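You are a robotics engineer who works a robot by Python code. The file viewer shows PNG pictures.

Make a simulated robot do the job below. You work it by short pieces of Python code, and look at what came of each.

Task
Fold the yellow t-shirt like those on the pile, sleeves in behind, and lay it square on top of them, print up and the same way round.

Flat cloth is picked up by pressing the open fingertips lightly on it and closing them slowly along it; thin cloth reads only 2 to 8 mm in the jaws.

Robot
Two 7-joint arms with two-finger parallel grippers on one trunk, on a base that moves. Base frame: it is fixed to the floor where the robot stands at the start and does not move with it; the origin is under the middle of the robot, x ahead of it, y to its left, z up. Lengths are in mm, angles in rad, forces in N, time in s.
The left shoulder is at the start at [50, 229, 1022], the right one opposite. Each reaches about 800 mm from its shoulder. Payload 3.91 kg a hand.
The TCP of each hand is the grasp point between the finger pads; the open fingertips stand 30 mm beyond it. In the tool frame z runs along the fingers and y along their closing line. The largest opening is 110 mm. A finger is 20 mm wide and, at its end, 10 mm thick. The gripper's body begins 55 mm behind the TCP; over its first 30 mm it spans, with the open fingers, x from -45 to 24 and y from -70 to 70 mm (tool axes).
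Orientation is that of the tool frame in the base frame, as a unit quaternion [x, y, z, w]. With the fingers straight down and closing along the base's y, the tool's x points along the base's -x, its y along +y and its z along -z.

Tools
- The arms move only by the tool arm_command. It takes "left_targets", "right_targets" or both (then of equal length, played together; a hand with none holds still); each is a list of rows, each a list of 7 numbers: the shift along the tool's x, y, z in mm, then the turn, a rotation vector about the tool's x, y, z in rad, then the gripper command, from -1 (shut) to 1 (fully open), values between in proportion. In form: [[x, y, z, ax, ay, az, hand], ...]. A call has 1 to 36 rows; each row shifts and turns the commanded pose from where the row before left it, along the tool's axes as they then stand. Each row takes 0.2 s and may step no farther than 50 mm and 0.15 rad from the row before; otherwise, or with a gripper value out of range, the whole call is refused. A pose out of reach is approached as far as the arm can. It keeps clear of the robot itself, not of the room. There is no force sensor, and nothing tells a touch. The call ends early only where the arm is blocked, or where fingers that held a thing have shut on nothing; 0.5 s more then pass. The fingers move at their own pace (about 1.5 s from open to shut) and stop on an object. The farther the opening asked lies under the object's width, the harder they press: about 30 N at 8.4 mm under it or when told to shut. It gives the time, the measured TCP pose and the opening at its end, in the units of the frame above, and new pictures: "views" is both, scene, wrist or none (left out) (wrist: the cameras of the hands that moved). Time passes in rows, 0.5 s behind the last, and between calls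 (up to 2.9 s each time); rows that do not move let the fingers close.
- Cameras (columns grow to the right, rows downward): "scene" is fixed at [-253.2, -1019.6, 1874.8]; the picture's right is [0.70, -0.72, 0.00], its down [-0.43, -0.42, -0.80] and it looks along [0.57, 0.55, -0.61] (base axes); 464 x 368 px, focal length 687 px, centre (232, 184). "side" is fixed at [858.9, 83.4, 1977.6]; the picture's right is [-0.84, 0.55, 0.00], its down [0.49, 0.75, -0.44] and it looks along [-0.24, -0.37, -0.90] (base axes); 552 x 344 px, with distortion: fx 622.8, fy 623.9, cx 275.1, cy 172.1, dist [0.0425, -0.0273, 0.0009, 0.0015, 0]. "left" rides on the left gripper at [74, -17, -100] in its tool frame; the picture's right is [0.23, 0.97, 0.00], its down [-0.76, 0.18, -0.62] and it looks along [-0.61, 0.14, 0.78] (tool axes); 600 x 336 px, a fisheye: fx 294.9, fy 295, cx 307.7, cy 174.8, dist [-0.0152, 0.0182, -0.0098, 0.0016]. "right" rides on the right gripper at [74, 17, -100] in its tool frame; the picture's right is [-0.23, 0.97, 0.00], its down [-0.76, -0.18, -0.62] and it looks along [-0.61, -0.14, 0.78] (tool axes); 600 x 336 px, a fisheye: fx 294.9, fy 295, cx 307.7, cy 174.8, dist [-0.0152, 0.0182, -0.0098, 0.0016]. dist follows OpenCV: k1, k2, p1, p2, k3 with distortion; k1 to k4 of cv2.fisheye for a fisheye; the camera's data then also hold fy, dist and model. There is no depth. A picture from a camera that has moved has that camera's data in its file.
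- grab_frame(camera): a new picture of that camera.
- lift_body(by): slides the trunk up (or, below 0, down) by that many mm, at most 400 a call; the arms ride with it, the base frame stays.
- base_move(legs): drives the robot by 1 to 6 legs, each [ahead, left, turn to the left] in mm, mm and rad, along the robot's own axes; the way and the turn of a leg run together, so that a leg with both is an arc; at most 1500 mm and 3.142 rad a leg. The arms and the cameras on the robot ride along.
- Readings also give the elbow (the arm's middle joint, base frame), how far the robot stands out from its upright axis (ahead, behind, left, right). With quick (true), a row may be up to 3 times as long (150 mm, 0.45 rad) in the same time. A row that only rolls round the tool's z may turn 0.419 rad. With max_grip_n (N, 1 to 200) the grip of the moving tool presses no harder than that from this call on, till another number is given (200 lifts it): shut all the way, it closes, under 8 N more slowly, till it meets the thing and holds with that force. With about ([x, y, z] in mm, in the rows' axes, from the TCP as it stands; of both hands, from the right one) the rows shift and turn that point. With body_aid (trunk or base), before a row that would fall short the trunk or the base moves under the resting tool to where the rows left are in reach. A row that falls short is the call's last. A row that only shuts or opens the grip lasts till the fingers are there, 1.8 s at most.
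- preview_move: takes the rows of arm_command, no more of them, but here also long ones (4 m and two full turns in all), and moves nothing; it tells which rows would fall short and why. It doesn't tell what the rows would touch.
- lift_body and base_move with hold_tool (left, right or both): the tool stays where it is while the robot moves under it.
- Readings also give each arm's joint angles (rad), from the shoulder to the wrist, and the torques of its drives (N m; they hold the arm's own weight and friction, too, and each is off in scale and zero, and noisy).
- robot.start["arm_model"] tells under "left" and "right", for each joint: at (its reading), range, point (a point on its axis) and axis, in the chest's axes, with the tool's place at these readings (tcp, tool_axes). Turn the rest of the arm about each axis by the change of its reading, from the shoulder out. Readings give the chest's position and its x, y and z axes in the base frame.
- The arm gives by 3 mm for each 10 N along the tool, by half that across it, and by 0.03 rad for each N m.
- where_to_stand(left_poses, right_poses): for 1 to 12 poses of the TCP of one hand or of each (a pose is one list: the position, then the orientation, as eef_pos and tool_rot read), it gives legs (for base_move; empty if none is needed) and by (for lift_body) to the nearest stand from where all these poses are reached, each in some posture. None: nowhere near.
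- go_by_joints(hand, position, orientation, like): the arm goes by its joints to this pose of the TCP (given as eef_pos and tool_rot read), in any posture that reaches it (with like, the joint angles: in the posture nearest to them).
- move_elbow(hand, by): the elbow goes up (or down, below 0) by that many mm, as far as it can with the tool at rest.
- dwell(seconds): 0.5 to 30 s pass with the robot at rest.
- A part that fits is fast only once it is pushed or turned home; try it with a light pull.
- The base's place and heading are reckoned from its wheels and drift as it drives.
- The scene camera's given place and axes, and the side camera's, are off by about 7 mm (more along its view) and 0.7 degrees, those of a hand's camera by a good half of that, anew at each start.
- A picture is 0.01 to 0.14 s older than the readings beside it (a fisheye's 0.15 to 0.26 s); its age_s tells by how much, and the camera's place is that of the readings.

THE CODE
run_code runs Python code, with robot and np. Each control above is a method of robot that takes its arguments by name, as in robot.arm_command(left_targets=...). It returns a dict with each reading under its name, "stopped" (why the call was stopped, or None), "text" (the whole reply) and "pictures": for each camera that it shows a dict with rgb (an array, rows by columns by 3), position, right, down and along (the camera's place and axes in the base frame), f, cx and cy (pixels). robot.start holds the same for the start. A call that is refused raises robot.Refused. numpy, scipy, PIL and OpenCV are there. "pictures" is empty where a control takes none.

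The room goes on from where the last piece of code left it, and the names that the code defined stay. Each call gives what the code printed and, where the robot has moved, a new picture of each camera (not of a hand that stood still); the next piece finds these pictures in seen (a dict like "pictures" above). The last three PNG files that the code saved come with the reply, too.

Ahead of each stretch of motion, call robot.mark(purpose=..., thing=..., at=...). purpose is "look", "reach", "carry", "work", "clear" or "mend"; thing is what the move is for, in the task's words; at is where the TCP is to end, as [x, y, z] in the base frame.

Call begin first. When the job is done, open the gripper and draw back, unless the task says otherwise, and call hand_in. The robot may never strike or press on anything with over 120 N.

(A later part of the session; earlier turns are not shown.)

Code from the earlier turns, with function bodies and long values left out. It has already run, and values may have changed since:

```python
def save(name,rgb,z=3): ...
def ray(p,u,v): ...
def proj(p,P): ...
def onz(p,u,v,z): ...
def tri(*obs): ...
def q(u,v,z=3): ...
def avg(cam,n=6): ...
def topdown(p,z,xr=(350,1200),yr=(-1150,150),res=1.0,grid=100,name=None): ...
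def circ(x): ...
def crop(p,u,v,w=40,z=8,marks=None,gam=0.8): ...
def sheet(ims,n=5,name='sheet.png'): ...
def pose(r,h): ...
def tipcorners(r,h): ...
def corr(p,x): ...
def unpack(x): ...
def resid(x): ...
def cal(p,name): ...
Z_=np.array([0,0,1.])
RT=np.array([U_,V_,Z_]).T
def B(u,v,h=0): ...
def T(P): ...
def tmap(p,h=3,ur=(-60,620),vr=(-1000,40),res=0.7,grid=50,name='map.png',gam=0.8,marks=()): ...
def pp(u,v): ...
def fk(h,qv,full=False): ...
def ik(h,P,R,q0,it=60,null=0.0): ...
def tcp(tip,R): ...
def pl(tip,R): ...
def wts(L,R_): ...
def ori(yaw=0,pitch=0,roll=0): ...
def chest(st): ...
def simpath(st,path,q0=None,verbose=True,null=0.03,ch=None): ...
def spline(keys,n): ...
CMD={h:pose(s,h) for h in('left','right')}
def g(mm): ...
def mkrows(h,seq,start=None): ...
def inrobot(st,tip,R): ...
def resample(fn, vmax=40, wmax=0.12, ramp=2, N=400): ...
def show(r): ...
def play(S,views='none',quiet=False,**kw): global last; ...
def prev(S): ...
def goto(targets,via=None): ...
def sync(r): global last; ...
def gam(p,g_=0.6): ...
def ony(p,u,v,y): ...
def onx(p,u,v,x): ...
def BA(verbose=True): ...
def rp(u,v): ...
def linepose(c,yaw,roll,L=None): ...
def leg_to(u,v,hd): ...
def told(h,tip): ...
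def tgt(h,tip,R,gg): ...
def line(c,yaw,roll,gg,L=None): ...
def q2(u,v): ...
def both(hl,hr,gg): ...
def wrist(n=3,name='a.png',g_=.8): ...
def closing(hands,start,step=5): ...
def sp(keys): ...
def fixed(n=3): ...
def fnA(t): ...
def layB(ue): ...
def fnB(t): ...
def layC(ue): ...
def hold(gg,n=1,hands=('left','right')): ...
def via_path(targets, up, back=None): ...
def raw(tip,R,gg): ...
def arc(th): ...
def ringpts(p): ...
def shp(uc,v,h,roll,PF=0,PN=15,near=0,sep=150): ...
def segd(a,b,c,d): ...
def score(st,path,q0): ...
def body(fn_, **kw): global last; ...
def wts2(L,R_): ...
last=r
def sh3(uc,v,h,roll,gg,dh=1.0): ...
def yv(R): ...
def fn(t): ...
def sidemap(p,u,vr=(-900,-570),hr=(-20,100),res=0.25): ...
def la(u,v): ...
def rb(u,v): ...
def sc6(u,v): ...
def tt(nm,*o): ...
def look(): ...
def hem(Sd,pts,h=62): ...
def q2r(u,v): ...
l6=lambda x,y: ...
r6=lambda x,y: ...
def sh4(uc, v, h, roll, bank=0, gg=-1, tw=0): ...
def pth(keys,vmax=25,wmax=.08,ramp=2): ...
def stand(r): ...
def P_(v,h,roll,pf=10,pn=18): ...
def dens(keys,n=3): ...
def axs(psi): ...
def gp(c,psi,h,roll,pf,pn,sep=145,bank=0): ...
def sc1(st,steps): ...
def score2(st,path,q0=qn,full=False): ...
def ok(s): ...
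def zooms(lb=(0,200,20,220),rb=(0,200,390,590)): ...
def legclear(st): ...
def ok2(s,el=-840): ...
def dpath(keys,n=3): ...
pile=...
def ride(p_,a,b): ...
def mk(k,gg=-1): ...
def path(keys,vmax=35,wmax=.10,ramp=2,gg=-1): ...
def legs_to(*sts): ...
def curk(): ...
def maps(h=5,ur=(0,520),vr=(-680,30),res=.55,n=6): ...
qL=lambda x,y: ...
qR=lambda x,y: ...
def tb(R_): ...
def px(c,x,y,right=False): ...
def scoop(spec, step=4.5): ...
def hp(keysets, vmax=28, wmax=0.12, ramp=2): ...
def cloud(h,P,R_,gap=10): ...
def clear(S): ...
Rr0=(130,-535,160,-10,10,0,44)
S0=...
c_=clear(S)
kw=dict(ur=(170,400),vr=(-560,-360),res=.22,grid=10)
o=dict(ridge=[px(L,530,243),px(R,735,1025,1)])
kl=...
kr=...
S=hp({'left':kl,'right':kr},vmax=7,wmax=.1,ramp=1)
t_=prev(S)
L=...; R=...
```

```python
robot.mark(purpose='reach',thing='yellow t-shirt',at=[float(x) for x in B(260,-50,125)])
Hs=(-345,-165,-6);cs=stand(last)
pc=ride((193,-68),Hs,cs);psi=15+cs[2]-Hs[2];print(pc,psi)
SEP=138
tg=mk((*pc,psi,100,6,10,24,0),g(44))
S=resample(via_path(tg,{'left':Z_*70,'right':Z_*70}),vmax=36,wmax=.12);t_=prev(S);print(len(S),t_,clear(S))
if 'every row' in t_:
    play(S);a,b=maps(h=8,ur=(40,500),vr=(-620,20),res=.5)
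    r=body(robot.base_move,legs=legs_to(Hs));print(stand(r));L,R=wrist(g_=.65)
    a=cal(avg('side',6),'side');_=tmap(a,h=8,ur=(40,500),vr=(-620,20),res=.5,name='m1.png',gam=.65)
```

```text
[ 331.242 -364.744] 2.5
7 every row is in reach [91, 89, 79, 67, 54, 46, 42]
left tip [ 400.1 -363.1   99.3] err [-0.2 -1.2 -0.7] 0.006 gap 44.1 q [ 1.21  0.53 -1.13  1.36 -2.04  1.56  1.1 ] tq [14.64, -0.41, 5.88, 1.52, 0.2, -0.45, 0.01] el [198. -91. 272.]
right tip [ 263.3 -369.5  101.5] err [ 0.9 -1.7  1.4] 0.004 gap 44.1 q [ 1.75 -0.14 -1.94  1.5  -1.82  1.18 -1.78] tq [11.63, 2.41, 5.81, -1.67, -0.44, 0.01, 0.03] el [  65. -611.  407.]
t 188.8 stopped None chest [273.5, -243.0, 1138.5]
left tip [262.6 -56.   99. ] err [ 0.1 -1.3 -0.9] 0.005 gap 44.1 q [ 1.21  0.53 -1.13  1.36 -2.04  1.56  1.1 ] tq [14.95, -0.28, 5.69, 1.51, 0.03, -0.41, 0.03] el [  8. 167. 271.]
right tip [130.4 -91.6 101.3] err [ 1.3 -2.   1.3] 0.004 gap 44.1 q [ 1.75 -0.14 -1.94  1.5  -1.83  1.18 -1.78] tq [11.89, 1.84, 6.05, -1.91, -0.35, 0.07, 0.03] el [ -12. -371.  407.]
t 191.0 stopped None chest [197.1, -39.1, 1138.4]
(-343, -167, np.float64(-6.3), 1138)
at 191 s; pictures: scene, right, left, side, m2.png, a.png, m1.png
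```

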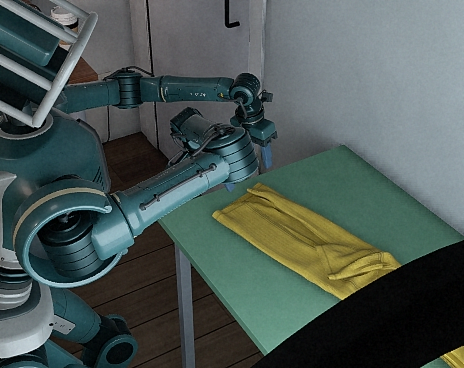

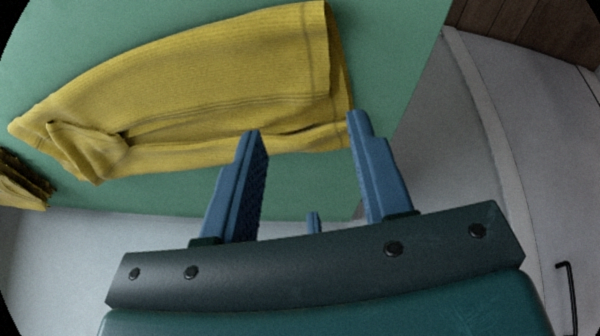

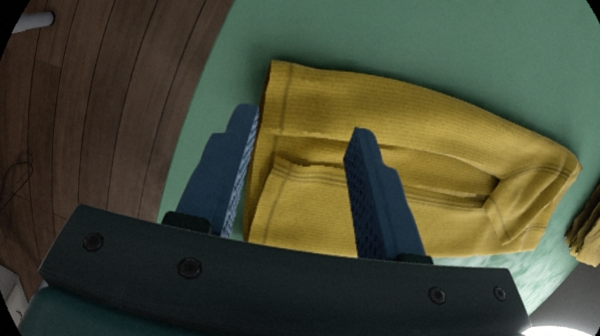

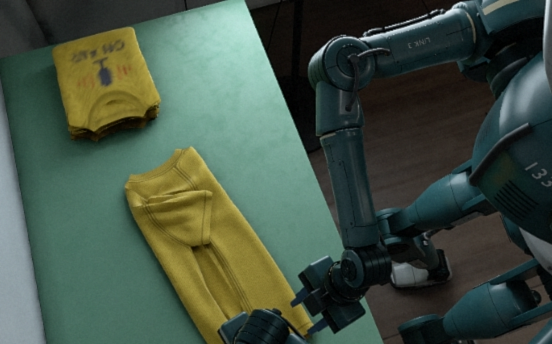

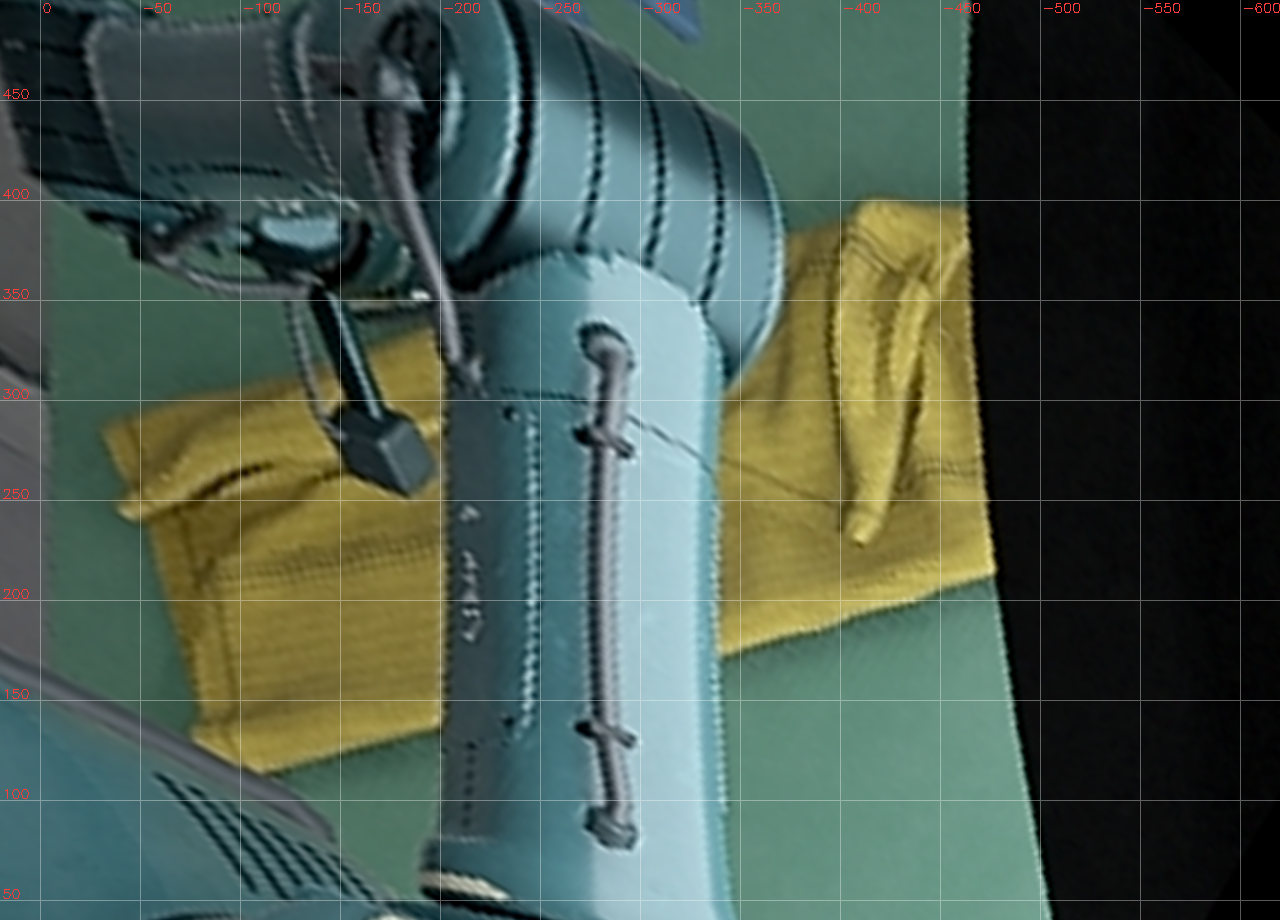

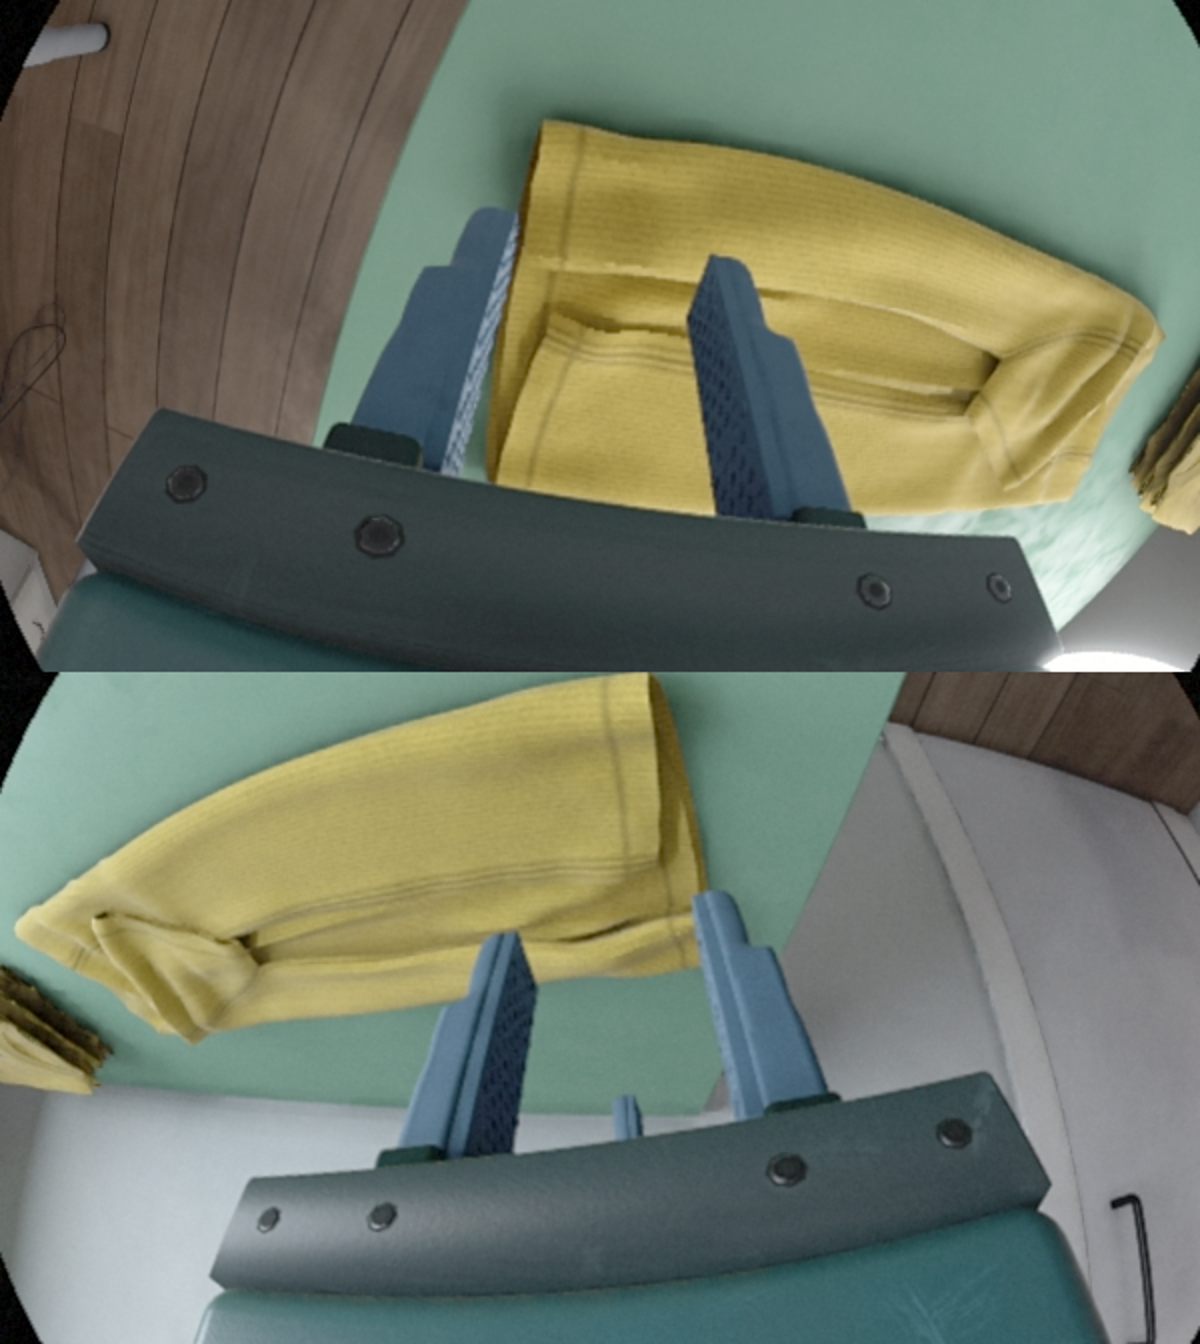

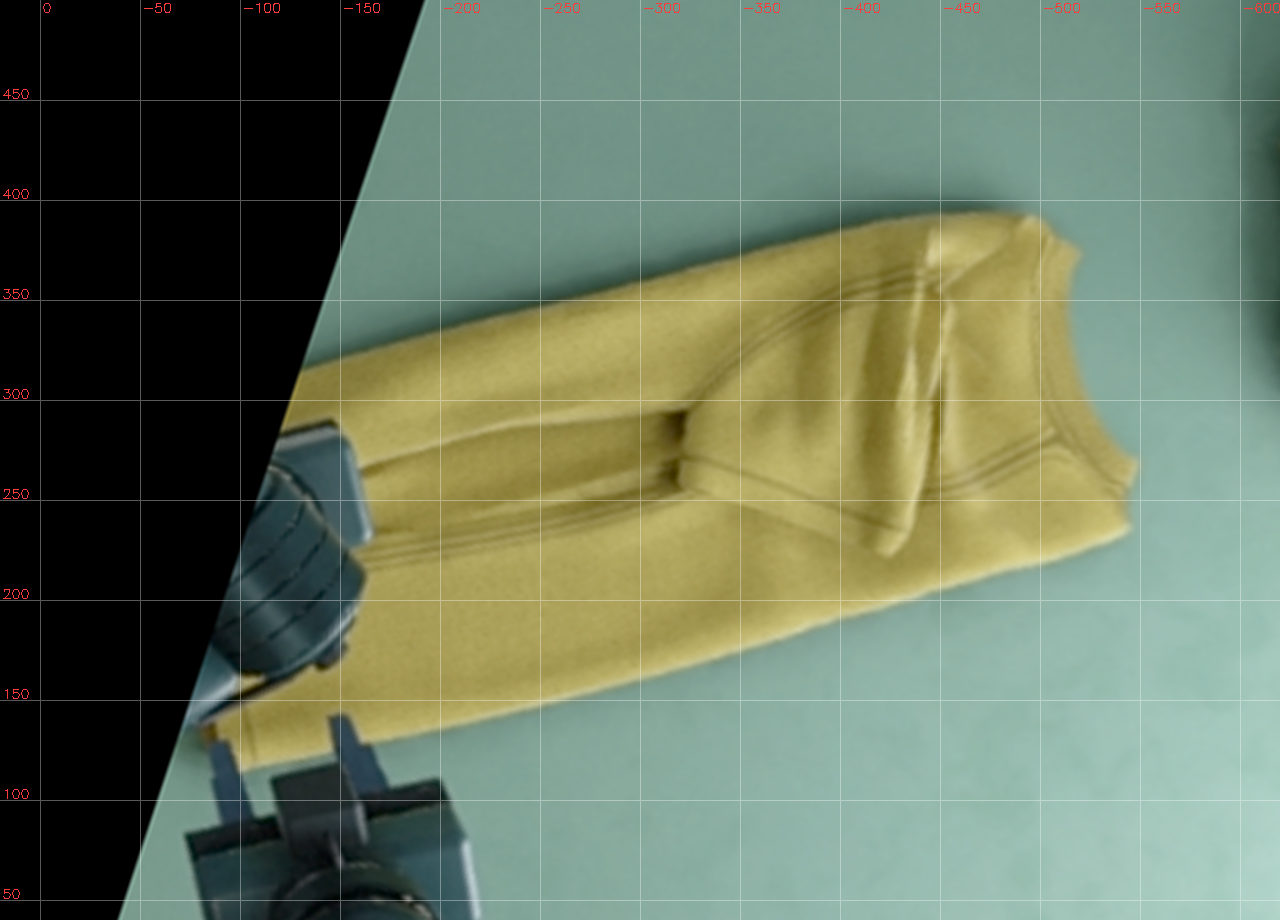

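```python
L,R=wrist(n=6,name='x.png')
kw=dict(ur=(70,330),vr=(-170,30),res=.22,grid=10)
_=tmap(L,h=6,name='m1.png',gam=.8,**kw);_=tmap(R,h=6,name='m2.png',gam=.8,**kw)
b=cal(avg('scene',8),'scene');_=tmap(b,h=6,name='m3.png',gam=.9,**kw)
for nm,x in dict(nearflap=[px(L,551,312),px(R,660,866,1)],farcorner=[px(L,543,121),px(R,703,966,1)],armpit=[px(L,1000,360),px(R,258,966,1)]).items():
    X,e=tri(*x);print(nm,T(X).round(1),e)
```

```text
nearflap [205.7 -69.8   5.9] [3.2, 3.2]
farcorner [276.8 -35.   12.8] [0.5, 0.5]
armpit [ 287.  -309.    14.2] [2.7, 2.7]
at 191 s; pictures: m1.png, m2.png, m3.png
```

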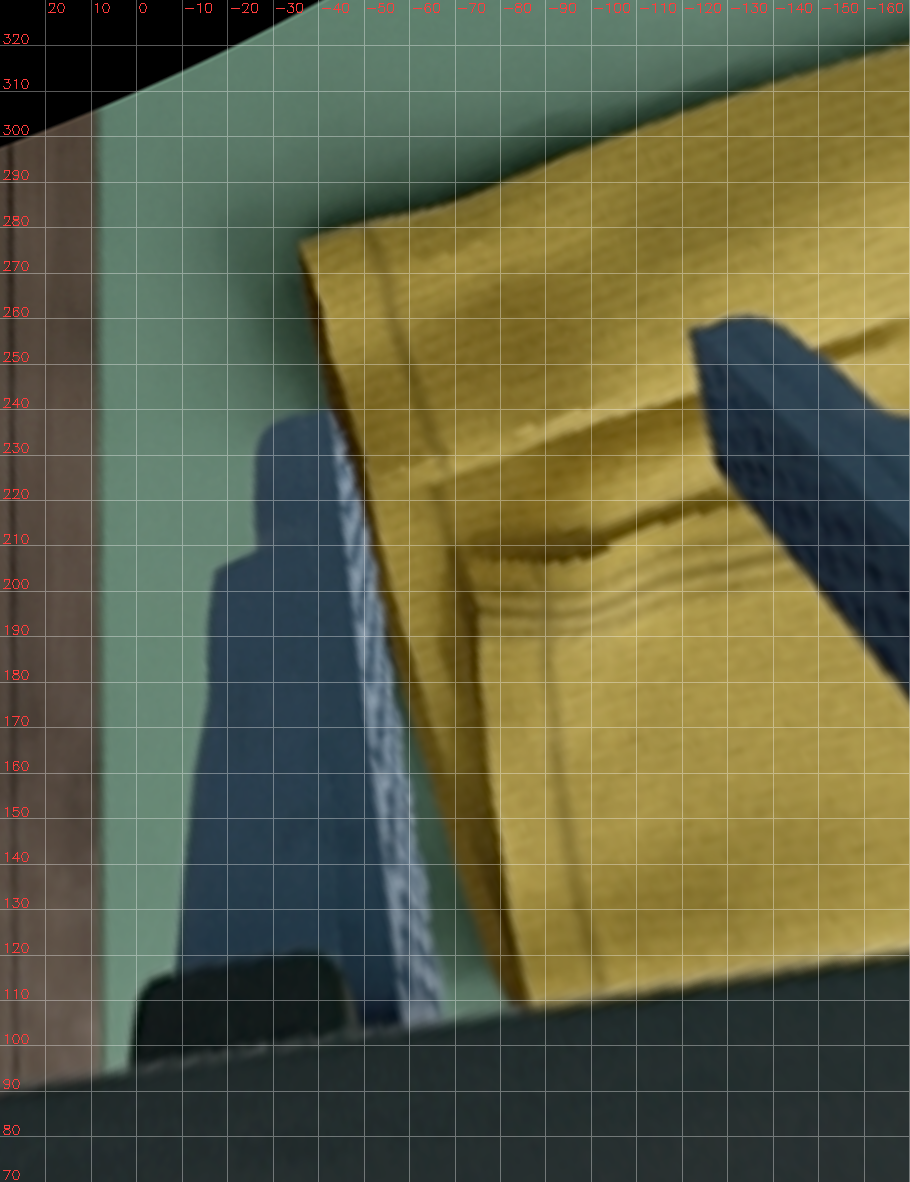

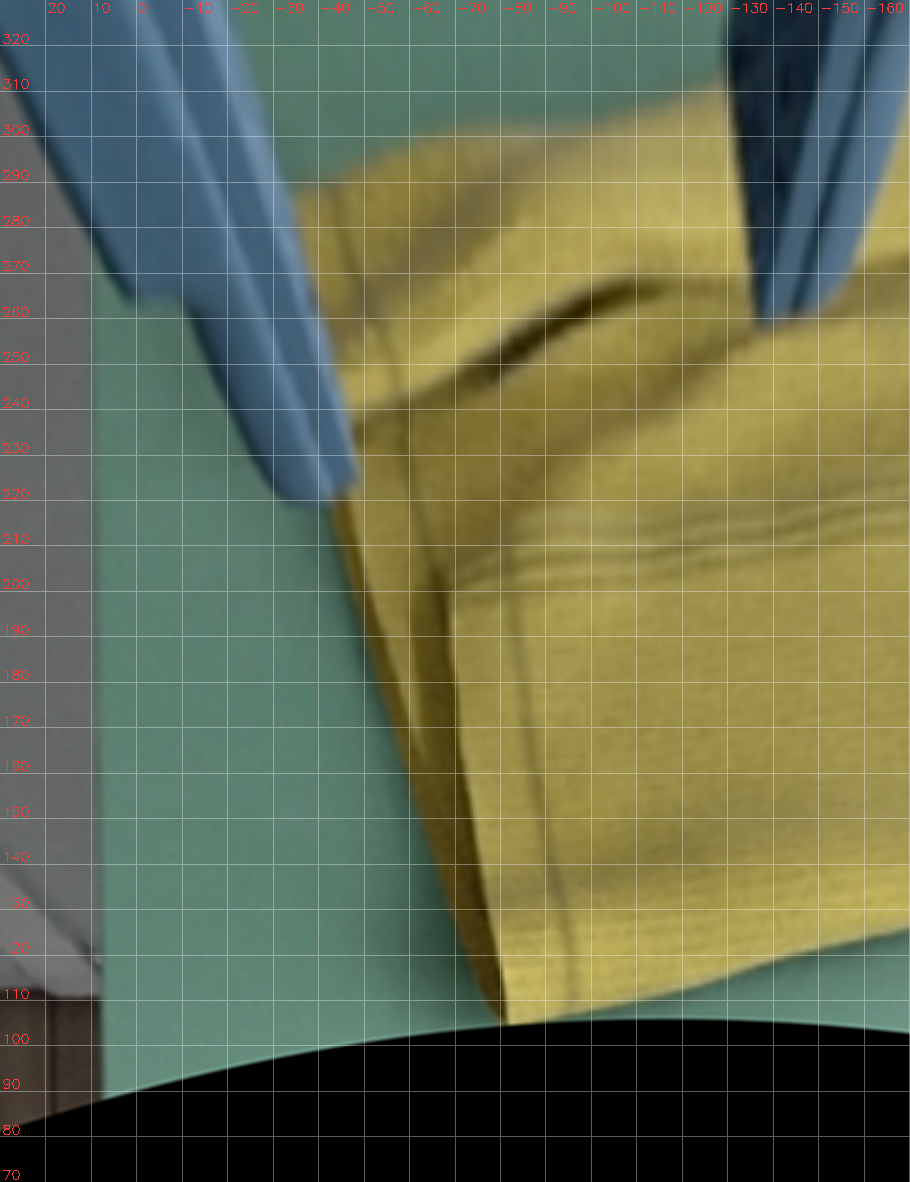

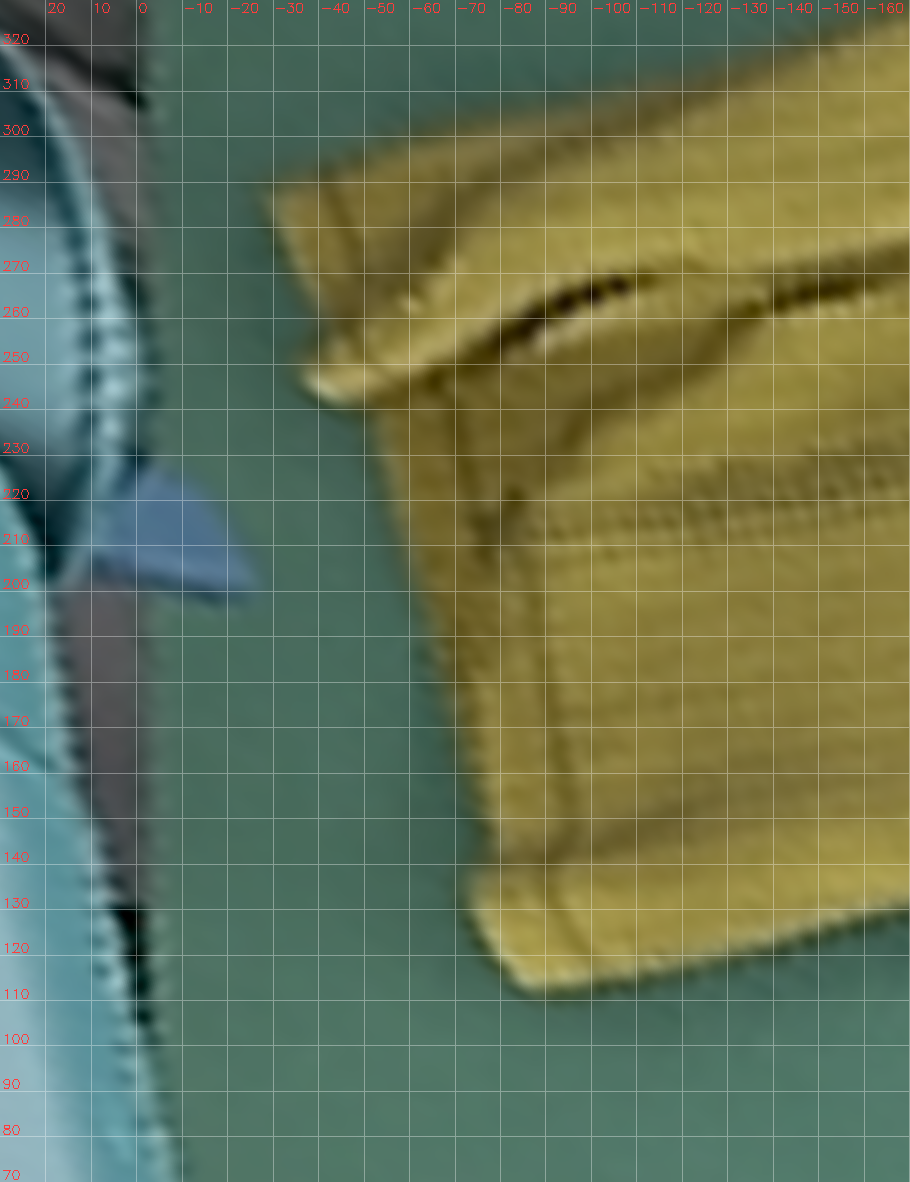

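```python
def endscoop(pts,psi,sgn,pits,hin,dlt,op,step=4.5,gend=3.5,cap=11):
    # pts: hand->inner-face (u,v); sgn=+1: inward is along the strip (hem end), -1: neck end
    al,ac=axs(psi);n=int(np.ceil((op-14)/step));S=[]
    gap=lambda j:op if j<=0 else (op-(op-14)*j/n if j<=n else gend)
    for i in range(n+5):
        o={}
        for h in pts:
            ro=sgn*np.degrees(np.arcsin(dlt[h]/(max(gap(i),cap)+10)))
            R_=ori(180+psi,-pits[h],-ro) if h=='left' else ori(psi,pits[h],ro)
            y=R_[:,1]@RT;y=y*np.sign(y[:2]@al*sgn)
            p_=np.array([*pts[h],hin[h]+10*abs(np.sin(np.radians(pits[h])))])
            o[h]=raw(p_-y*gap(i)/2,R_,g(gap(i-1)) if i-1<=n else -1)
        S.append(o)
    return S
psi=14.7;al,ac=axs(psi)
pts={'left':np.array([256,-41.5])+al*26+[0,1.5],'right':np.array([126,-75])+al*27+[-1,2.3]}
pits={'left':4,'right':19}
SS=endscoop(pts,psi,1,pits,{'left':6.3,'right':5.6},{'left':6,'right':6},38)
for h in pts: print(h,T(SS[0][h][0]+30*SS[0][h][1][:,2]).round(1),tb(SS[0][h][1]),T(SS[-1][h][0]+30*SS[-1][h][1][:,2]).round(1),tb(SS[-1][h][1]))
S=resample(via_path(SS[0],{h:-Z_*20 for h in pts},{h:Z_*40 for h in pts}),vmax=26,wmax=.1,ramp=3)
t_=prev(S+SS[1:]);print(len(S),t_,clear(S+SS))
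if 'every row' in t_:
    robot.mark(purpose='reach',thing='yellow t-shirt',at=[float(x) for x in B(262,-64,37)])
    play(S);L,R=wrist(g_=.65)
```

```text
left [257.8 -46.9   4.6] (array([ 0.1 , -0.1 , -0.99]), array([ 0.25, -0.96,  0.12]), array([0.96, 0.26, 0.07])) [262.2 -63.5   6.5] (array([ 0.14, -0.26, -0.96]), array([ 0.24, -0.93,  0.29]), array([0.96, 0.27, 0.07]))
right [127.1 -80.6   6.5] (array([ 0.34, -0.03, -0.94]), array([-0.25,  0.96, -0.12]), array([-0.9 , -0.28, -0.32])) [131.4 -97.2   8.4] (array([ 0.38, -0.18, -0.91]), array([-0.24,  0.93, -0.29]), array([-0.89, -0.33, -0.31]))
7 every row is in reach [42, 42, 42, 43, 43, 44, 44, 44, 44, 44, 44, 43, 43, 43, 43, 43, 43, 43]
left tip [258.1 -48.6   7.8] err [ 0.1 -1.6  3.2] 0.009 gap 38.1 q [ 1.09  0.49 -1.16  1.18 -2.01  1.41  0.97] tq [10.95, -0.56, 3.6, 1.14, 0.35, -0.56, -0.01] el [ -3. 157. 238.]
right tip [128.7 -82.7   7.9] err [ 1.4 -2.2  1.4] 0.007 gap 37.8 q [ 1.55 -0.25 -2.05  1.28 -1.85  1.11 -1.84] tq [11.71, 0.21, 5.81, -1.7, -0.21, 0.13, -0.04] el [ -13. -338.  345.]
t 193.4 stopped None chest [196.2, -38.9, 1138.7]
at 193 s; pictures: scene, right, left, side, a.png
```

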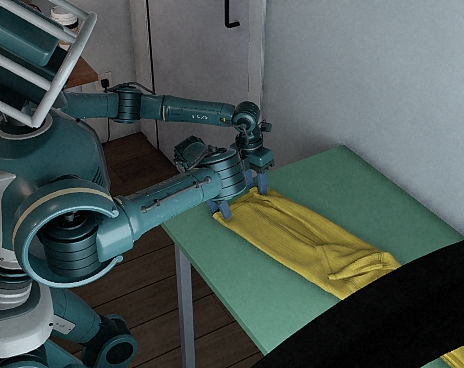

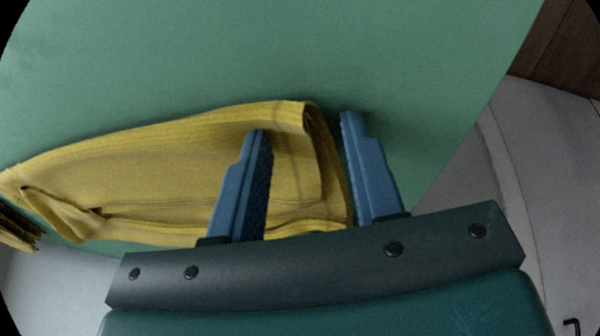

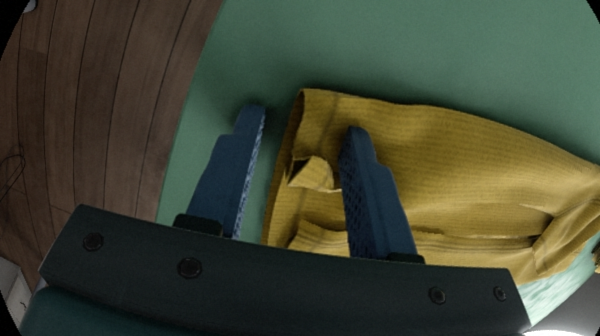

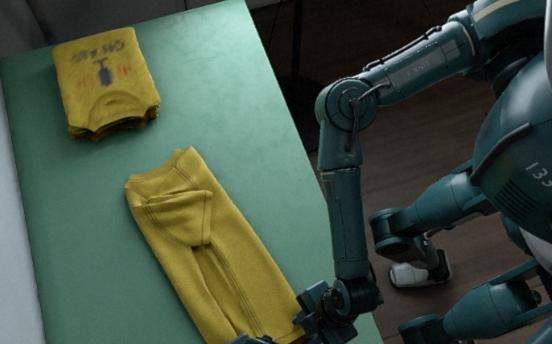

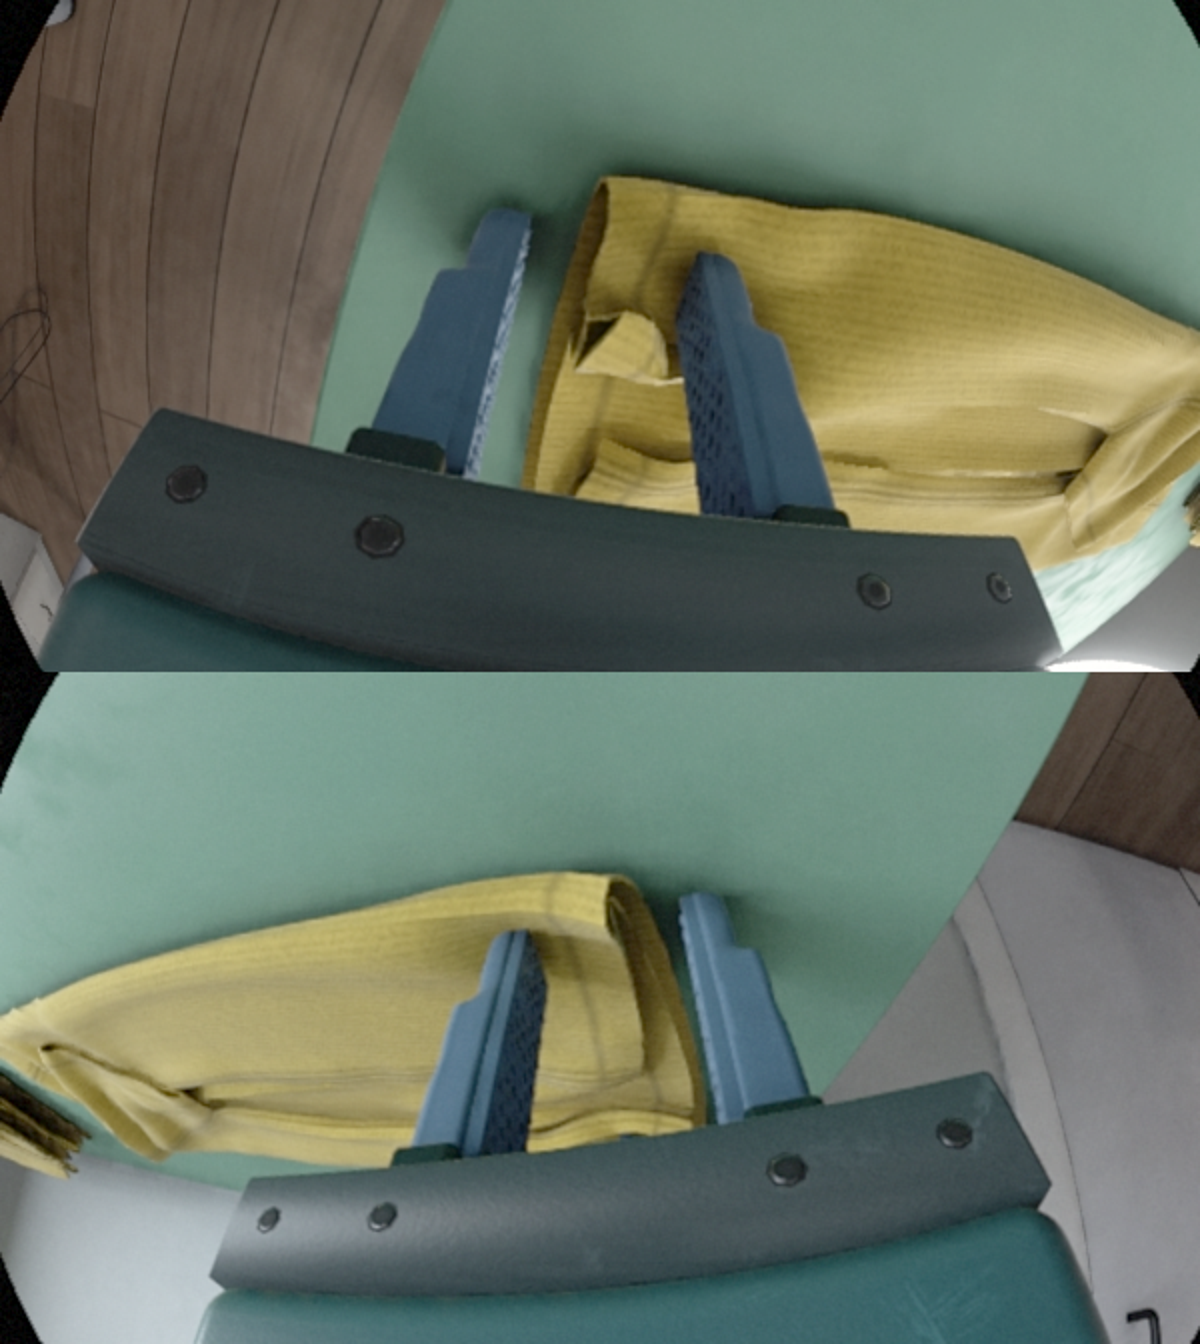

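```python
SS=endscoop(pts,psi,1,pits,{'left':8.3,'right':4.2},{'left':6,'right':6},38)
play(SS);L,R=wrist(g_=.65)
```

```text
left tip [262.4 -66.5   9.4] err [ 0.  -2.6  0.8] 0.015 gap 3.3 q [ 1.03  0.53 -1.09  1.22 -1.95  1.29  0.93] tq [11.94, 0.66, 3.6, 1.63, 0.16, -0.1, 0.03] el [-12. 169. 226.]
right tip [133.8 -99.3   9. ] err [ 2.3 -2.1  2.1] 0.004 gap 5.1 q [ 1.52 -0.3  -2.06  1.22 -1.89  1.26 -1.88] tq [11.48, 0.29, 5.14, -1.43, -0.24, 0.19, 0.04] el [ -18. -323.  339.]
t 200.9 stopped None chest [196.5, -39.0, 1138.2]
at 201 s; pictures: scene, right, left, side, a.png
```

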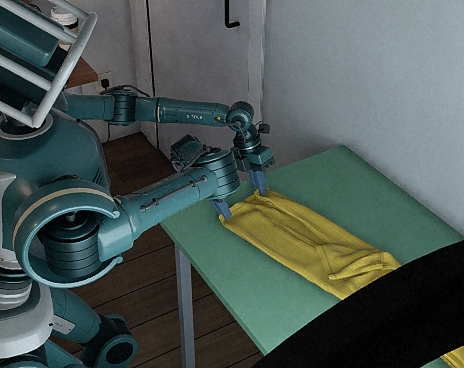

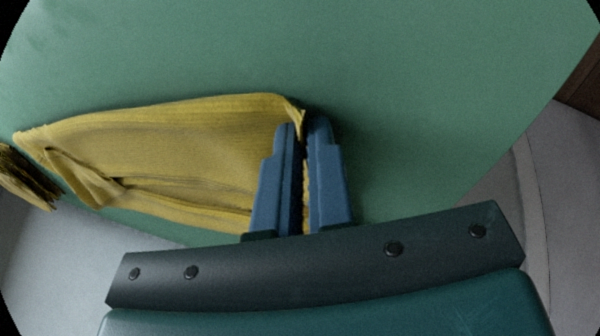

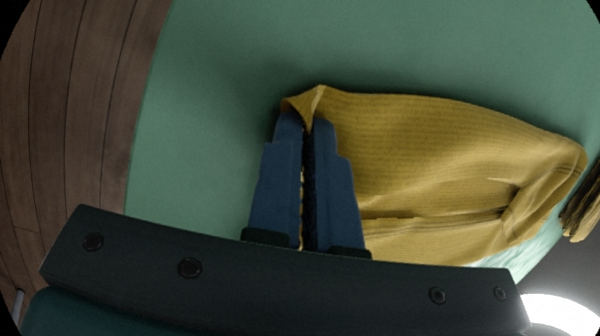

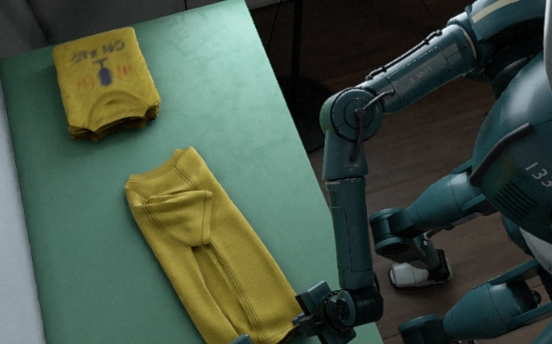

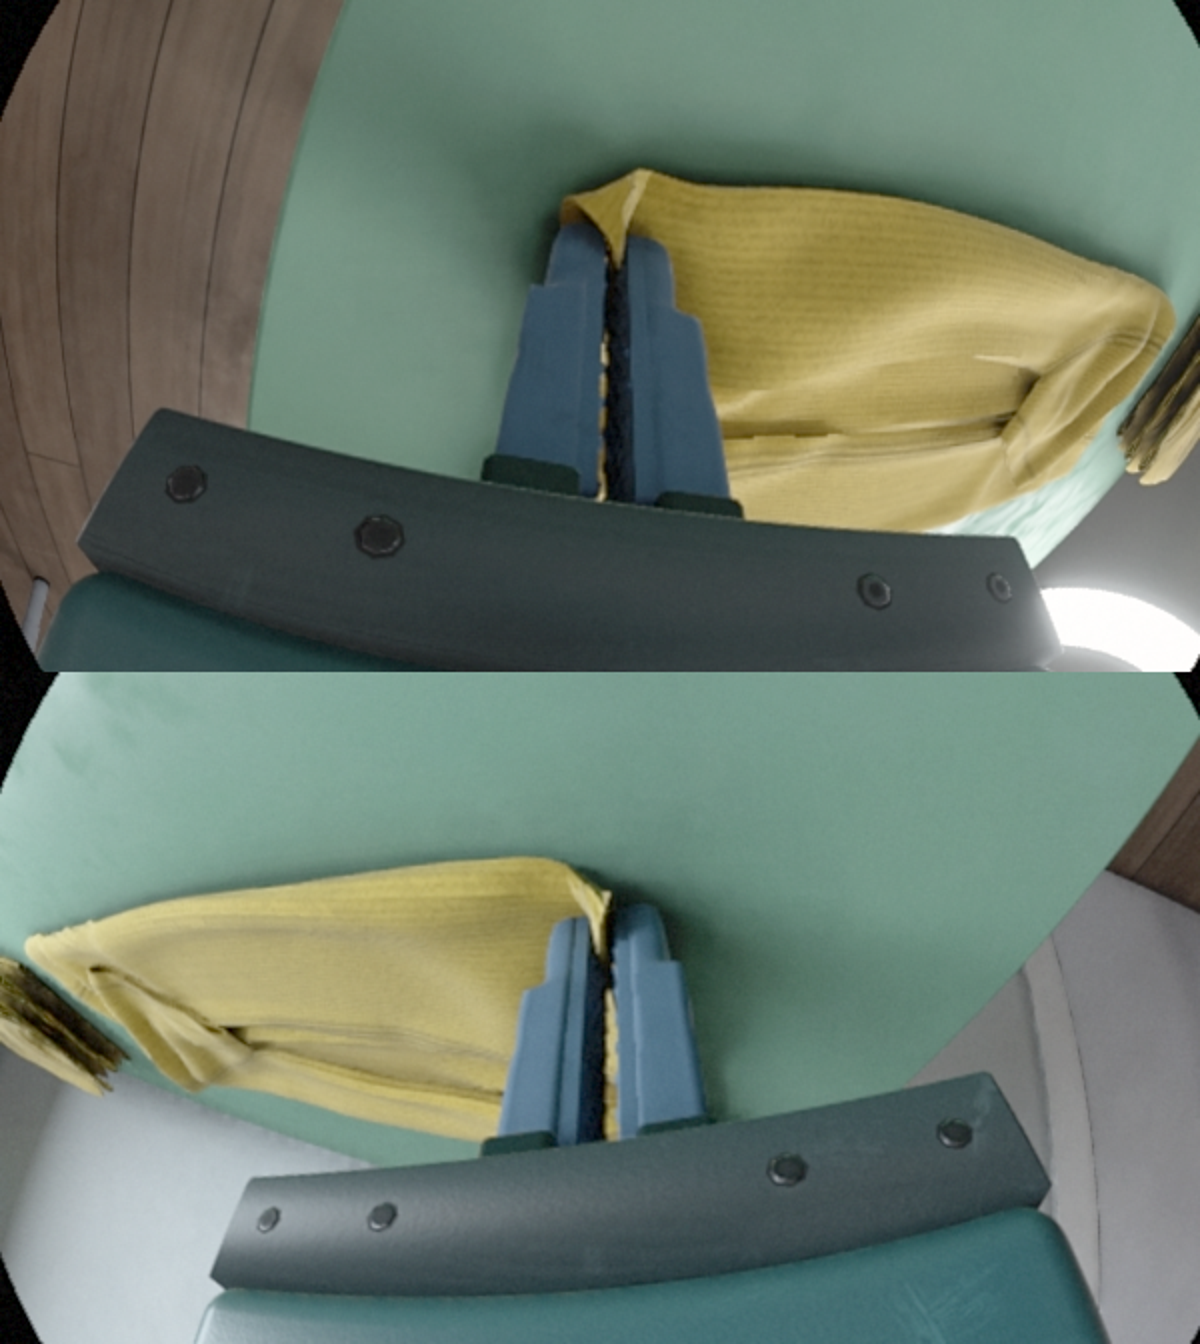

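```python
g0=np.array(curk());print(g0.round(1));SEP=135
al,ac=axs(15)
def kk(s,h,roll,psi=15,pf=4,pn=19,off=0): return (*(g0[:2]+al*s+ac*off),psi,h,roll,pf,pn,0)
qc={h:np.array(last[h+'_joint angles']) for h in('left','right')}
Hs=stand(last)
kA=[(g0[0],g0[1],14.7,g0[3],16.6,4,19,1.3*0),kk(18,45,14,15.5,5,19),kk(55,92,8,17,8,21),kk(100,118,0,18,11,23)]
def dp(keys,n=2):
    f=sp(keys);return [gp(k[:2],*k[2:7],sep=SEP,bank=k[7]) for k in f(np.linspace(0,1,n*(len(keys)-1)+1))]
print('A',score2(Hs,dp(kA),qc))
pA=np.array(kA[-1][:2]);pB=g0[:2]+al*305
th=-6;W=np.array([[np.cos(np.radians(th)),-np.sin(np.radians(th))],[np.sin(np.radians(th)),np.cos(np.radians(th))]])
M1=(*(pB-W@(pA-np.array(Hs[:2]))),Hs[2]+th,1139);print(np.round(M1),pB)
for Ns in[(-190,-415,-25,1139),(-190,-400,-25,1139),(-195,-390,-24,1139)]:
    kB=(*pB,12,118,0,11,23,0)
    print(Ns,'hold',[score2(tuple(np.array(M1)*(1-t)+np.array(Ns)*t),[gp(kB[:2],*kB[2:7],sep=SEP)],qc) for t in(.5,1)])
    kC=[kB,kk(345,85,-18,14,12,24),kk(390,45,-30,15,13,24),kk(415,24,-34,15,14,24)]
    print('   C',score2(Ns,dp(kC),qc),'scoop',score2(Ns,[gp((311,-510),15,10,-10,6,20,sep=SEP),gp((307,-497),15,12,-22,6,20,sep=SEP)],qc),'pile',score2(Ns,dpath(pile,1),qc))
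```

```text
[196.8 -80.4  14.4   7.7]
A (0, 562, 0.1, -500, 151)
[-286. -306.  -12. 1139.] [ 275.739 -374.968]
(-190, -415, -25, 1139) hold [(0, 469, 0.29, -681, 175), (0, 439, 0.18, -691, 179)]
   C (0, 562, 0.09, -840, 170) scoop (0, 557, 0.2, -823, 184) pile (0, 591, 0.15, -790, 144)
(-190, -400, -25, 1139) hold [(0, 472, 0.29, -680, 176), (0, 431, 0.23, -690, 180)]
   C (0, 572, 0.09, -833, 169) scoop (0, 566, 0.21, -817, 183) pile (0, 601, 0.19, -784, 140)
(-195, -390, -24, 1139) hold [(0, 479, 0.29, -679, 175), (0, 427, 0.25, -689, 180)]
   C (0, 586, 0.11, -828, 167) scoop (0, 580, 0.24, -812, 180) pile (5, 611, 0.13, -780, 126)
at 201 s; pictures: none, as the robot has not moved
```

```python
robot.mark(purpose='work',thing='yellow t-shirt',at=[float(x) for x in B(370,-462,50)])
S=path(kA,vmax=30,wmax=.1);t_=prev(S);print(len(S),t_)
if 'every row' in t_:
    play(S);L,R=wrist(g_=.65);a,b=fixed()
```

```text
8 every row is in reach
left tip [ 287.  -156.9  118. ] err [ 0.  -0.8 -0. ] 0.006 gap 3.3 q [ 1.36  0.13 -1.23  0.94 -2.1   1.61  1.15] tq [16.29, -0.78, 4.82, 1.44, 0.01, -0.33, 0.05] el [ 37.  44. 304.]
right tip [ 160.4 -199.8  119.5] err [ 1.7 -1.9  1.4] 0.009 gap 4.8 q [ 1.73  0.27 -1.88  1.7  -1.83  1.08 -2.04] tq [12.39, 0.16, 6.78, -1.88, -0.3, 0.0, 0.06] el [ -26. -496.  404.]
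t 203.1 stopped None chest [197.0, -38.8, 1138.1]
at 205 s; pictures: scene, right, left, side, a.png, side.png, scene.png
```

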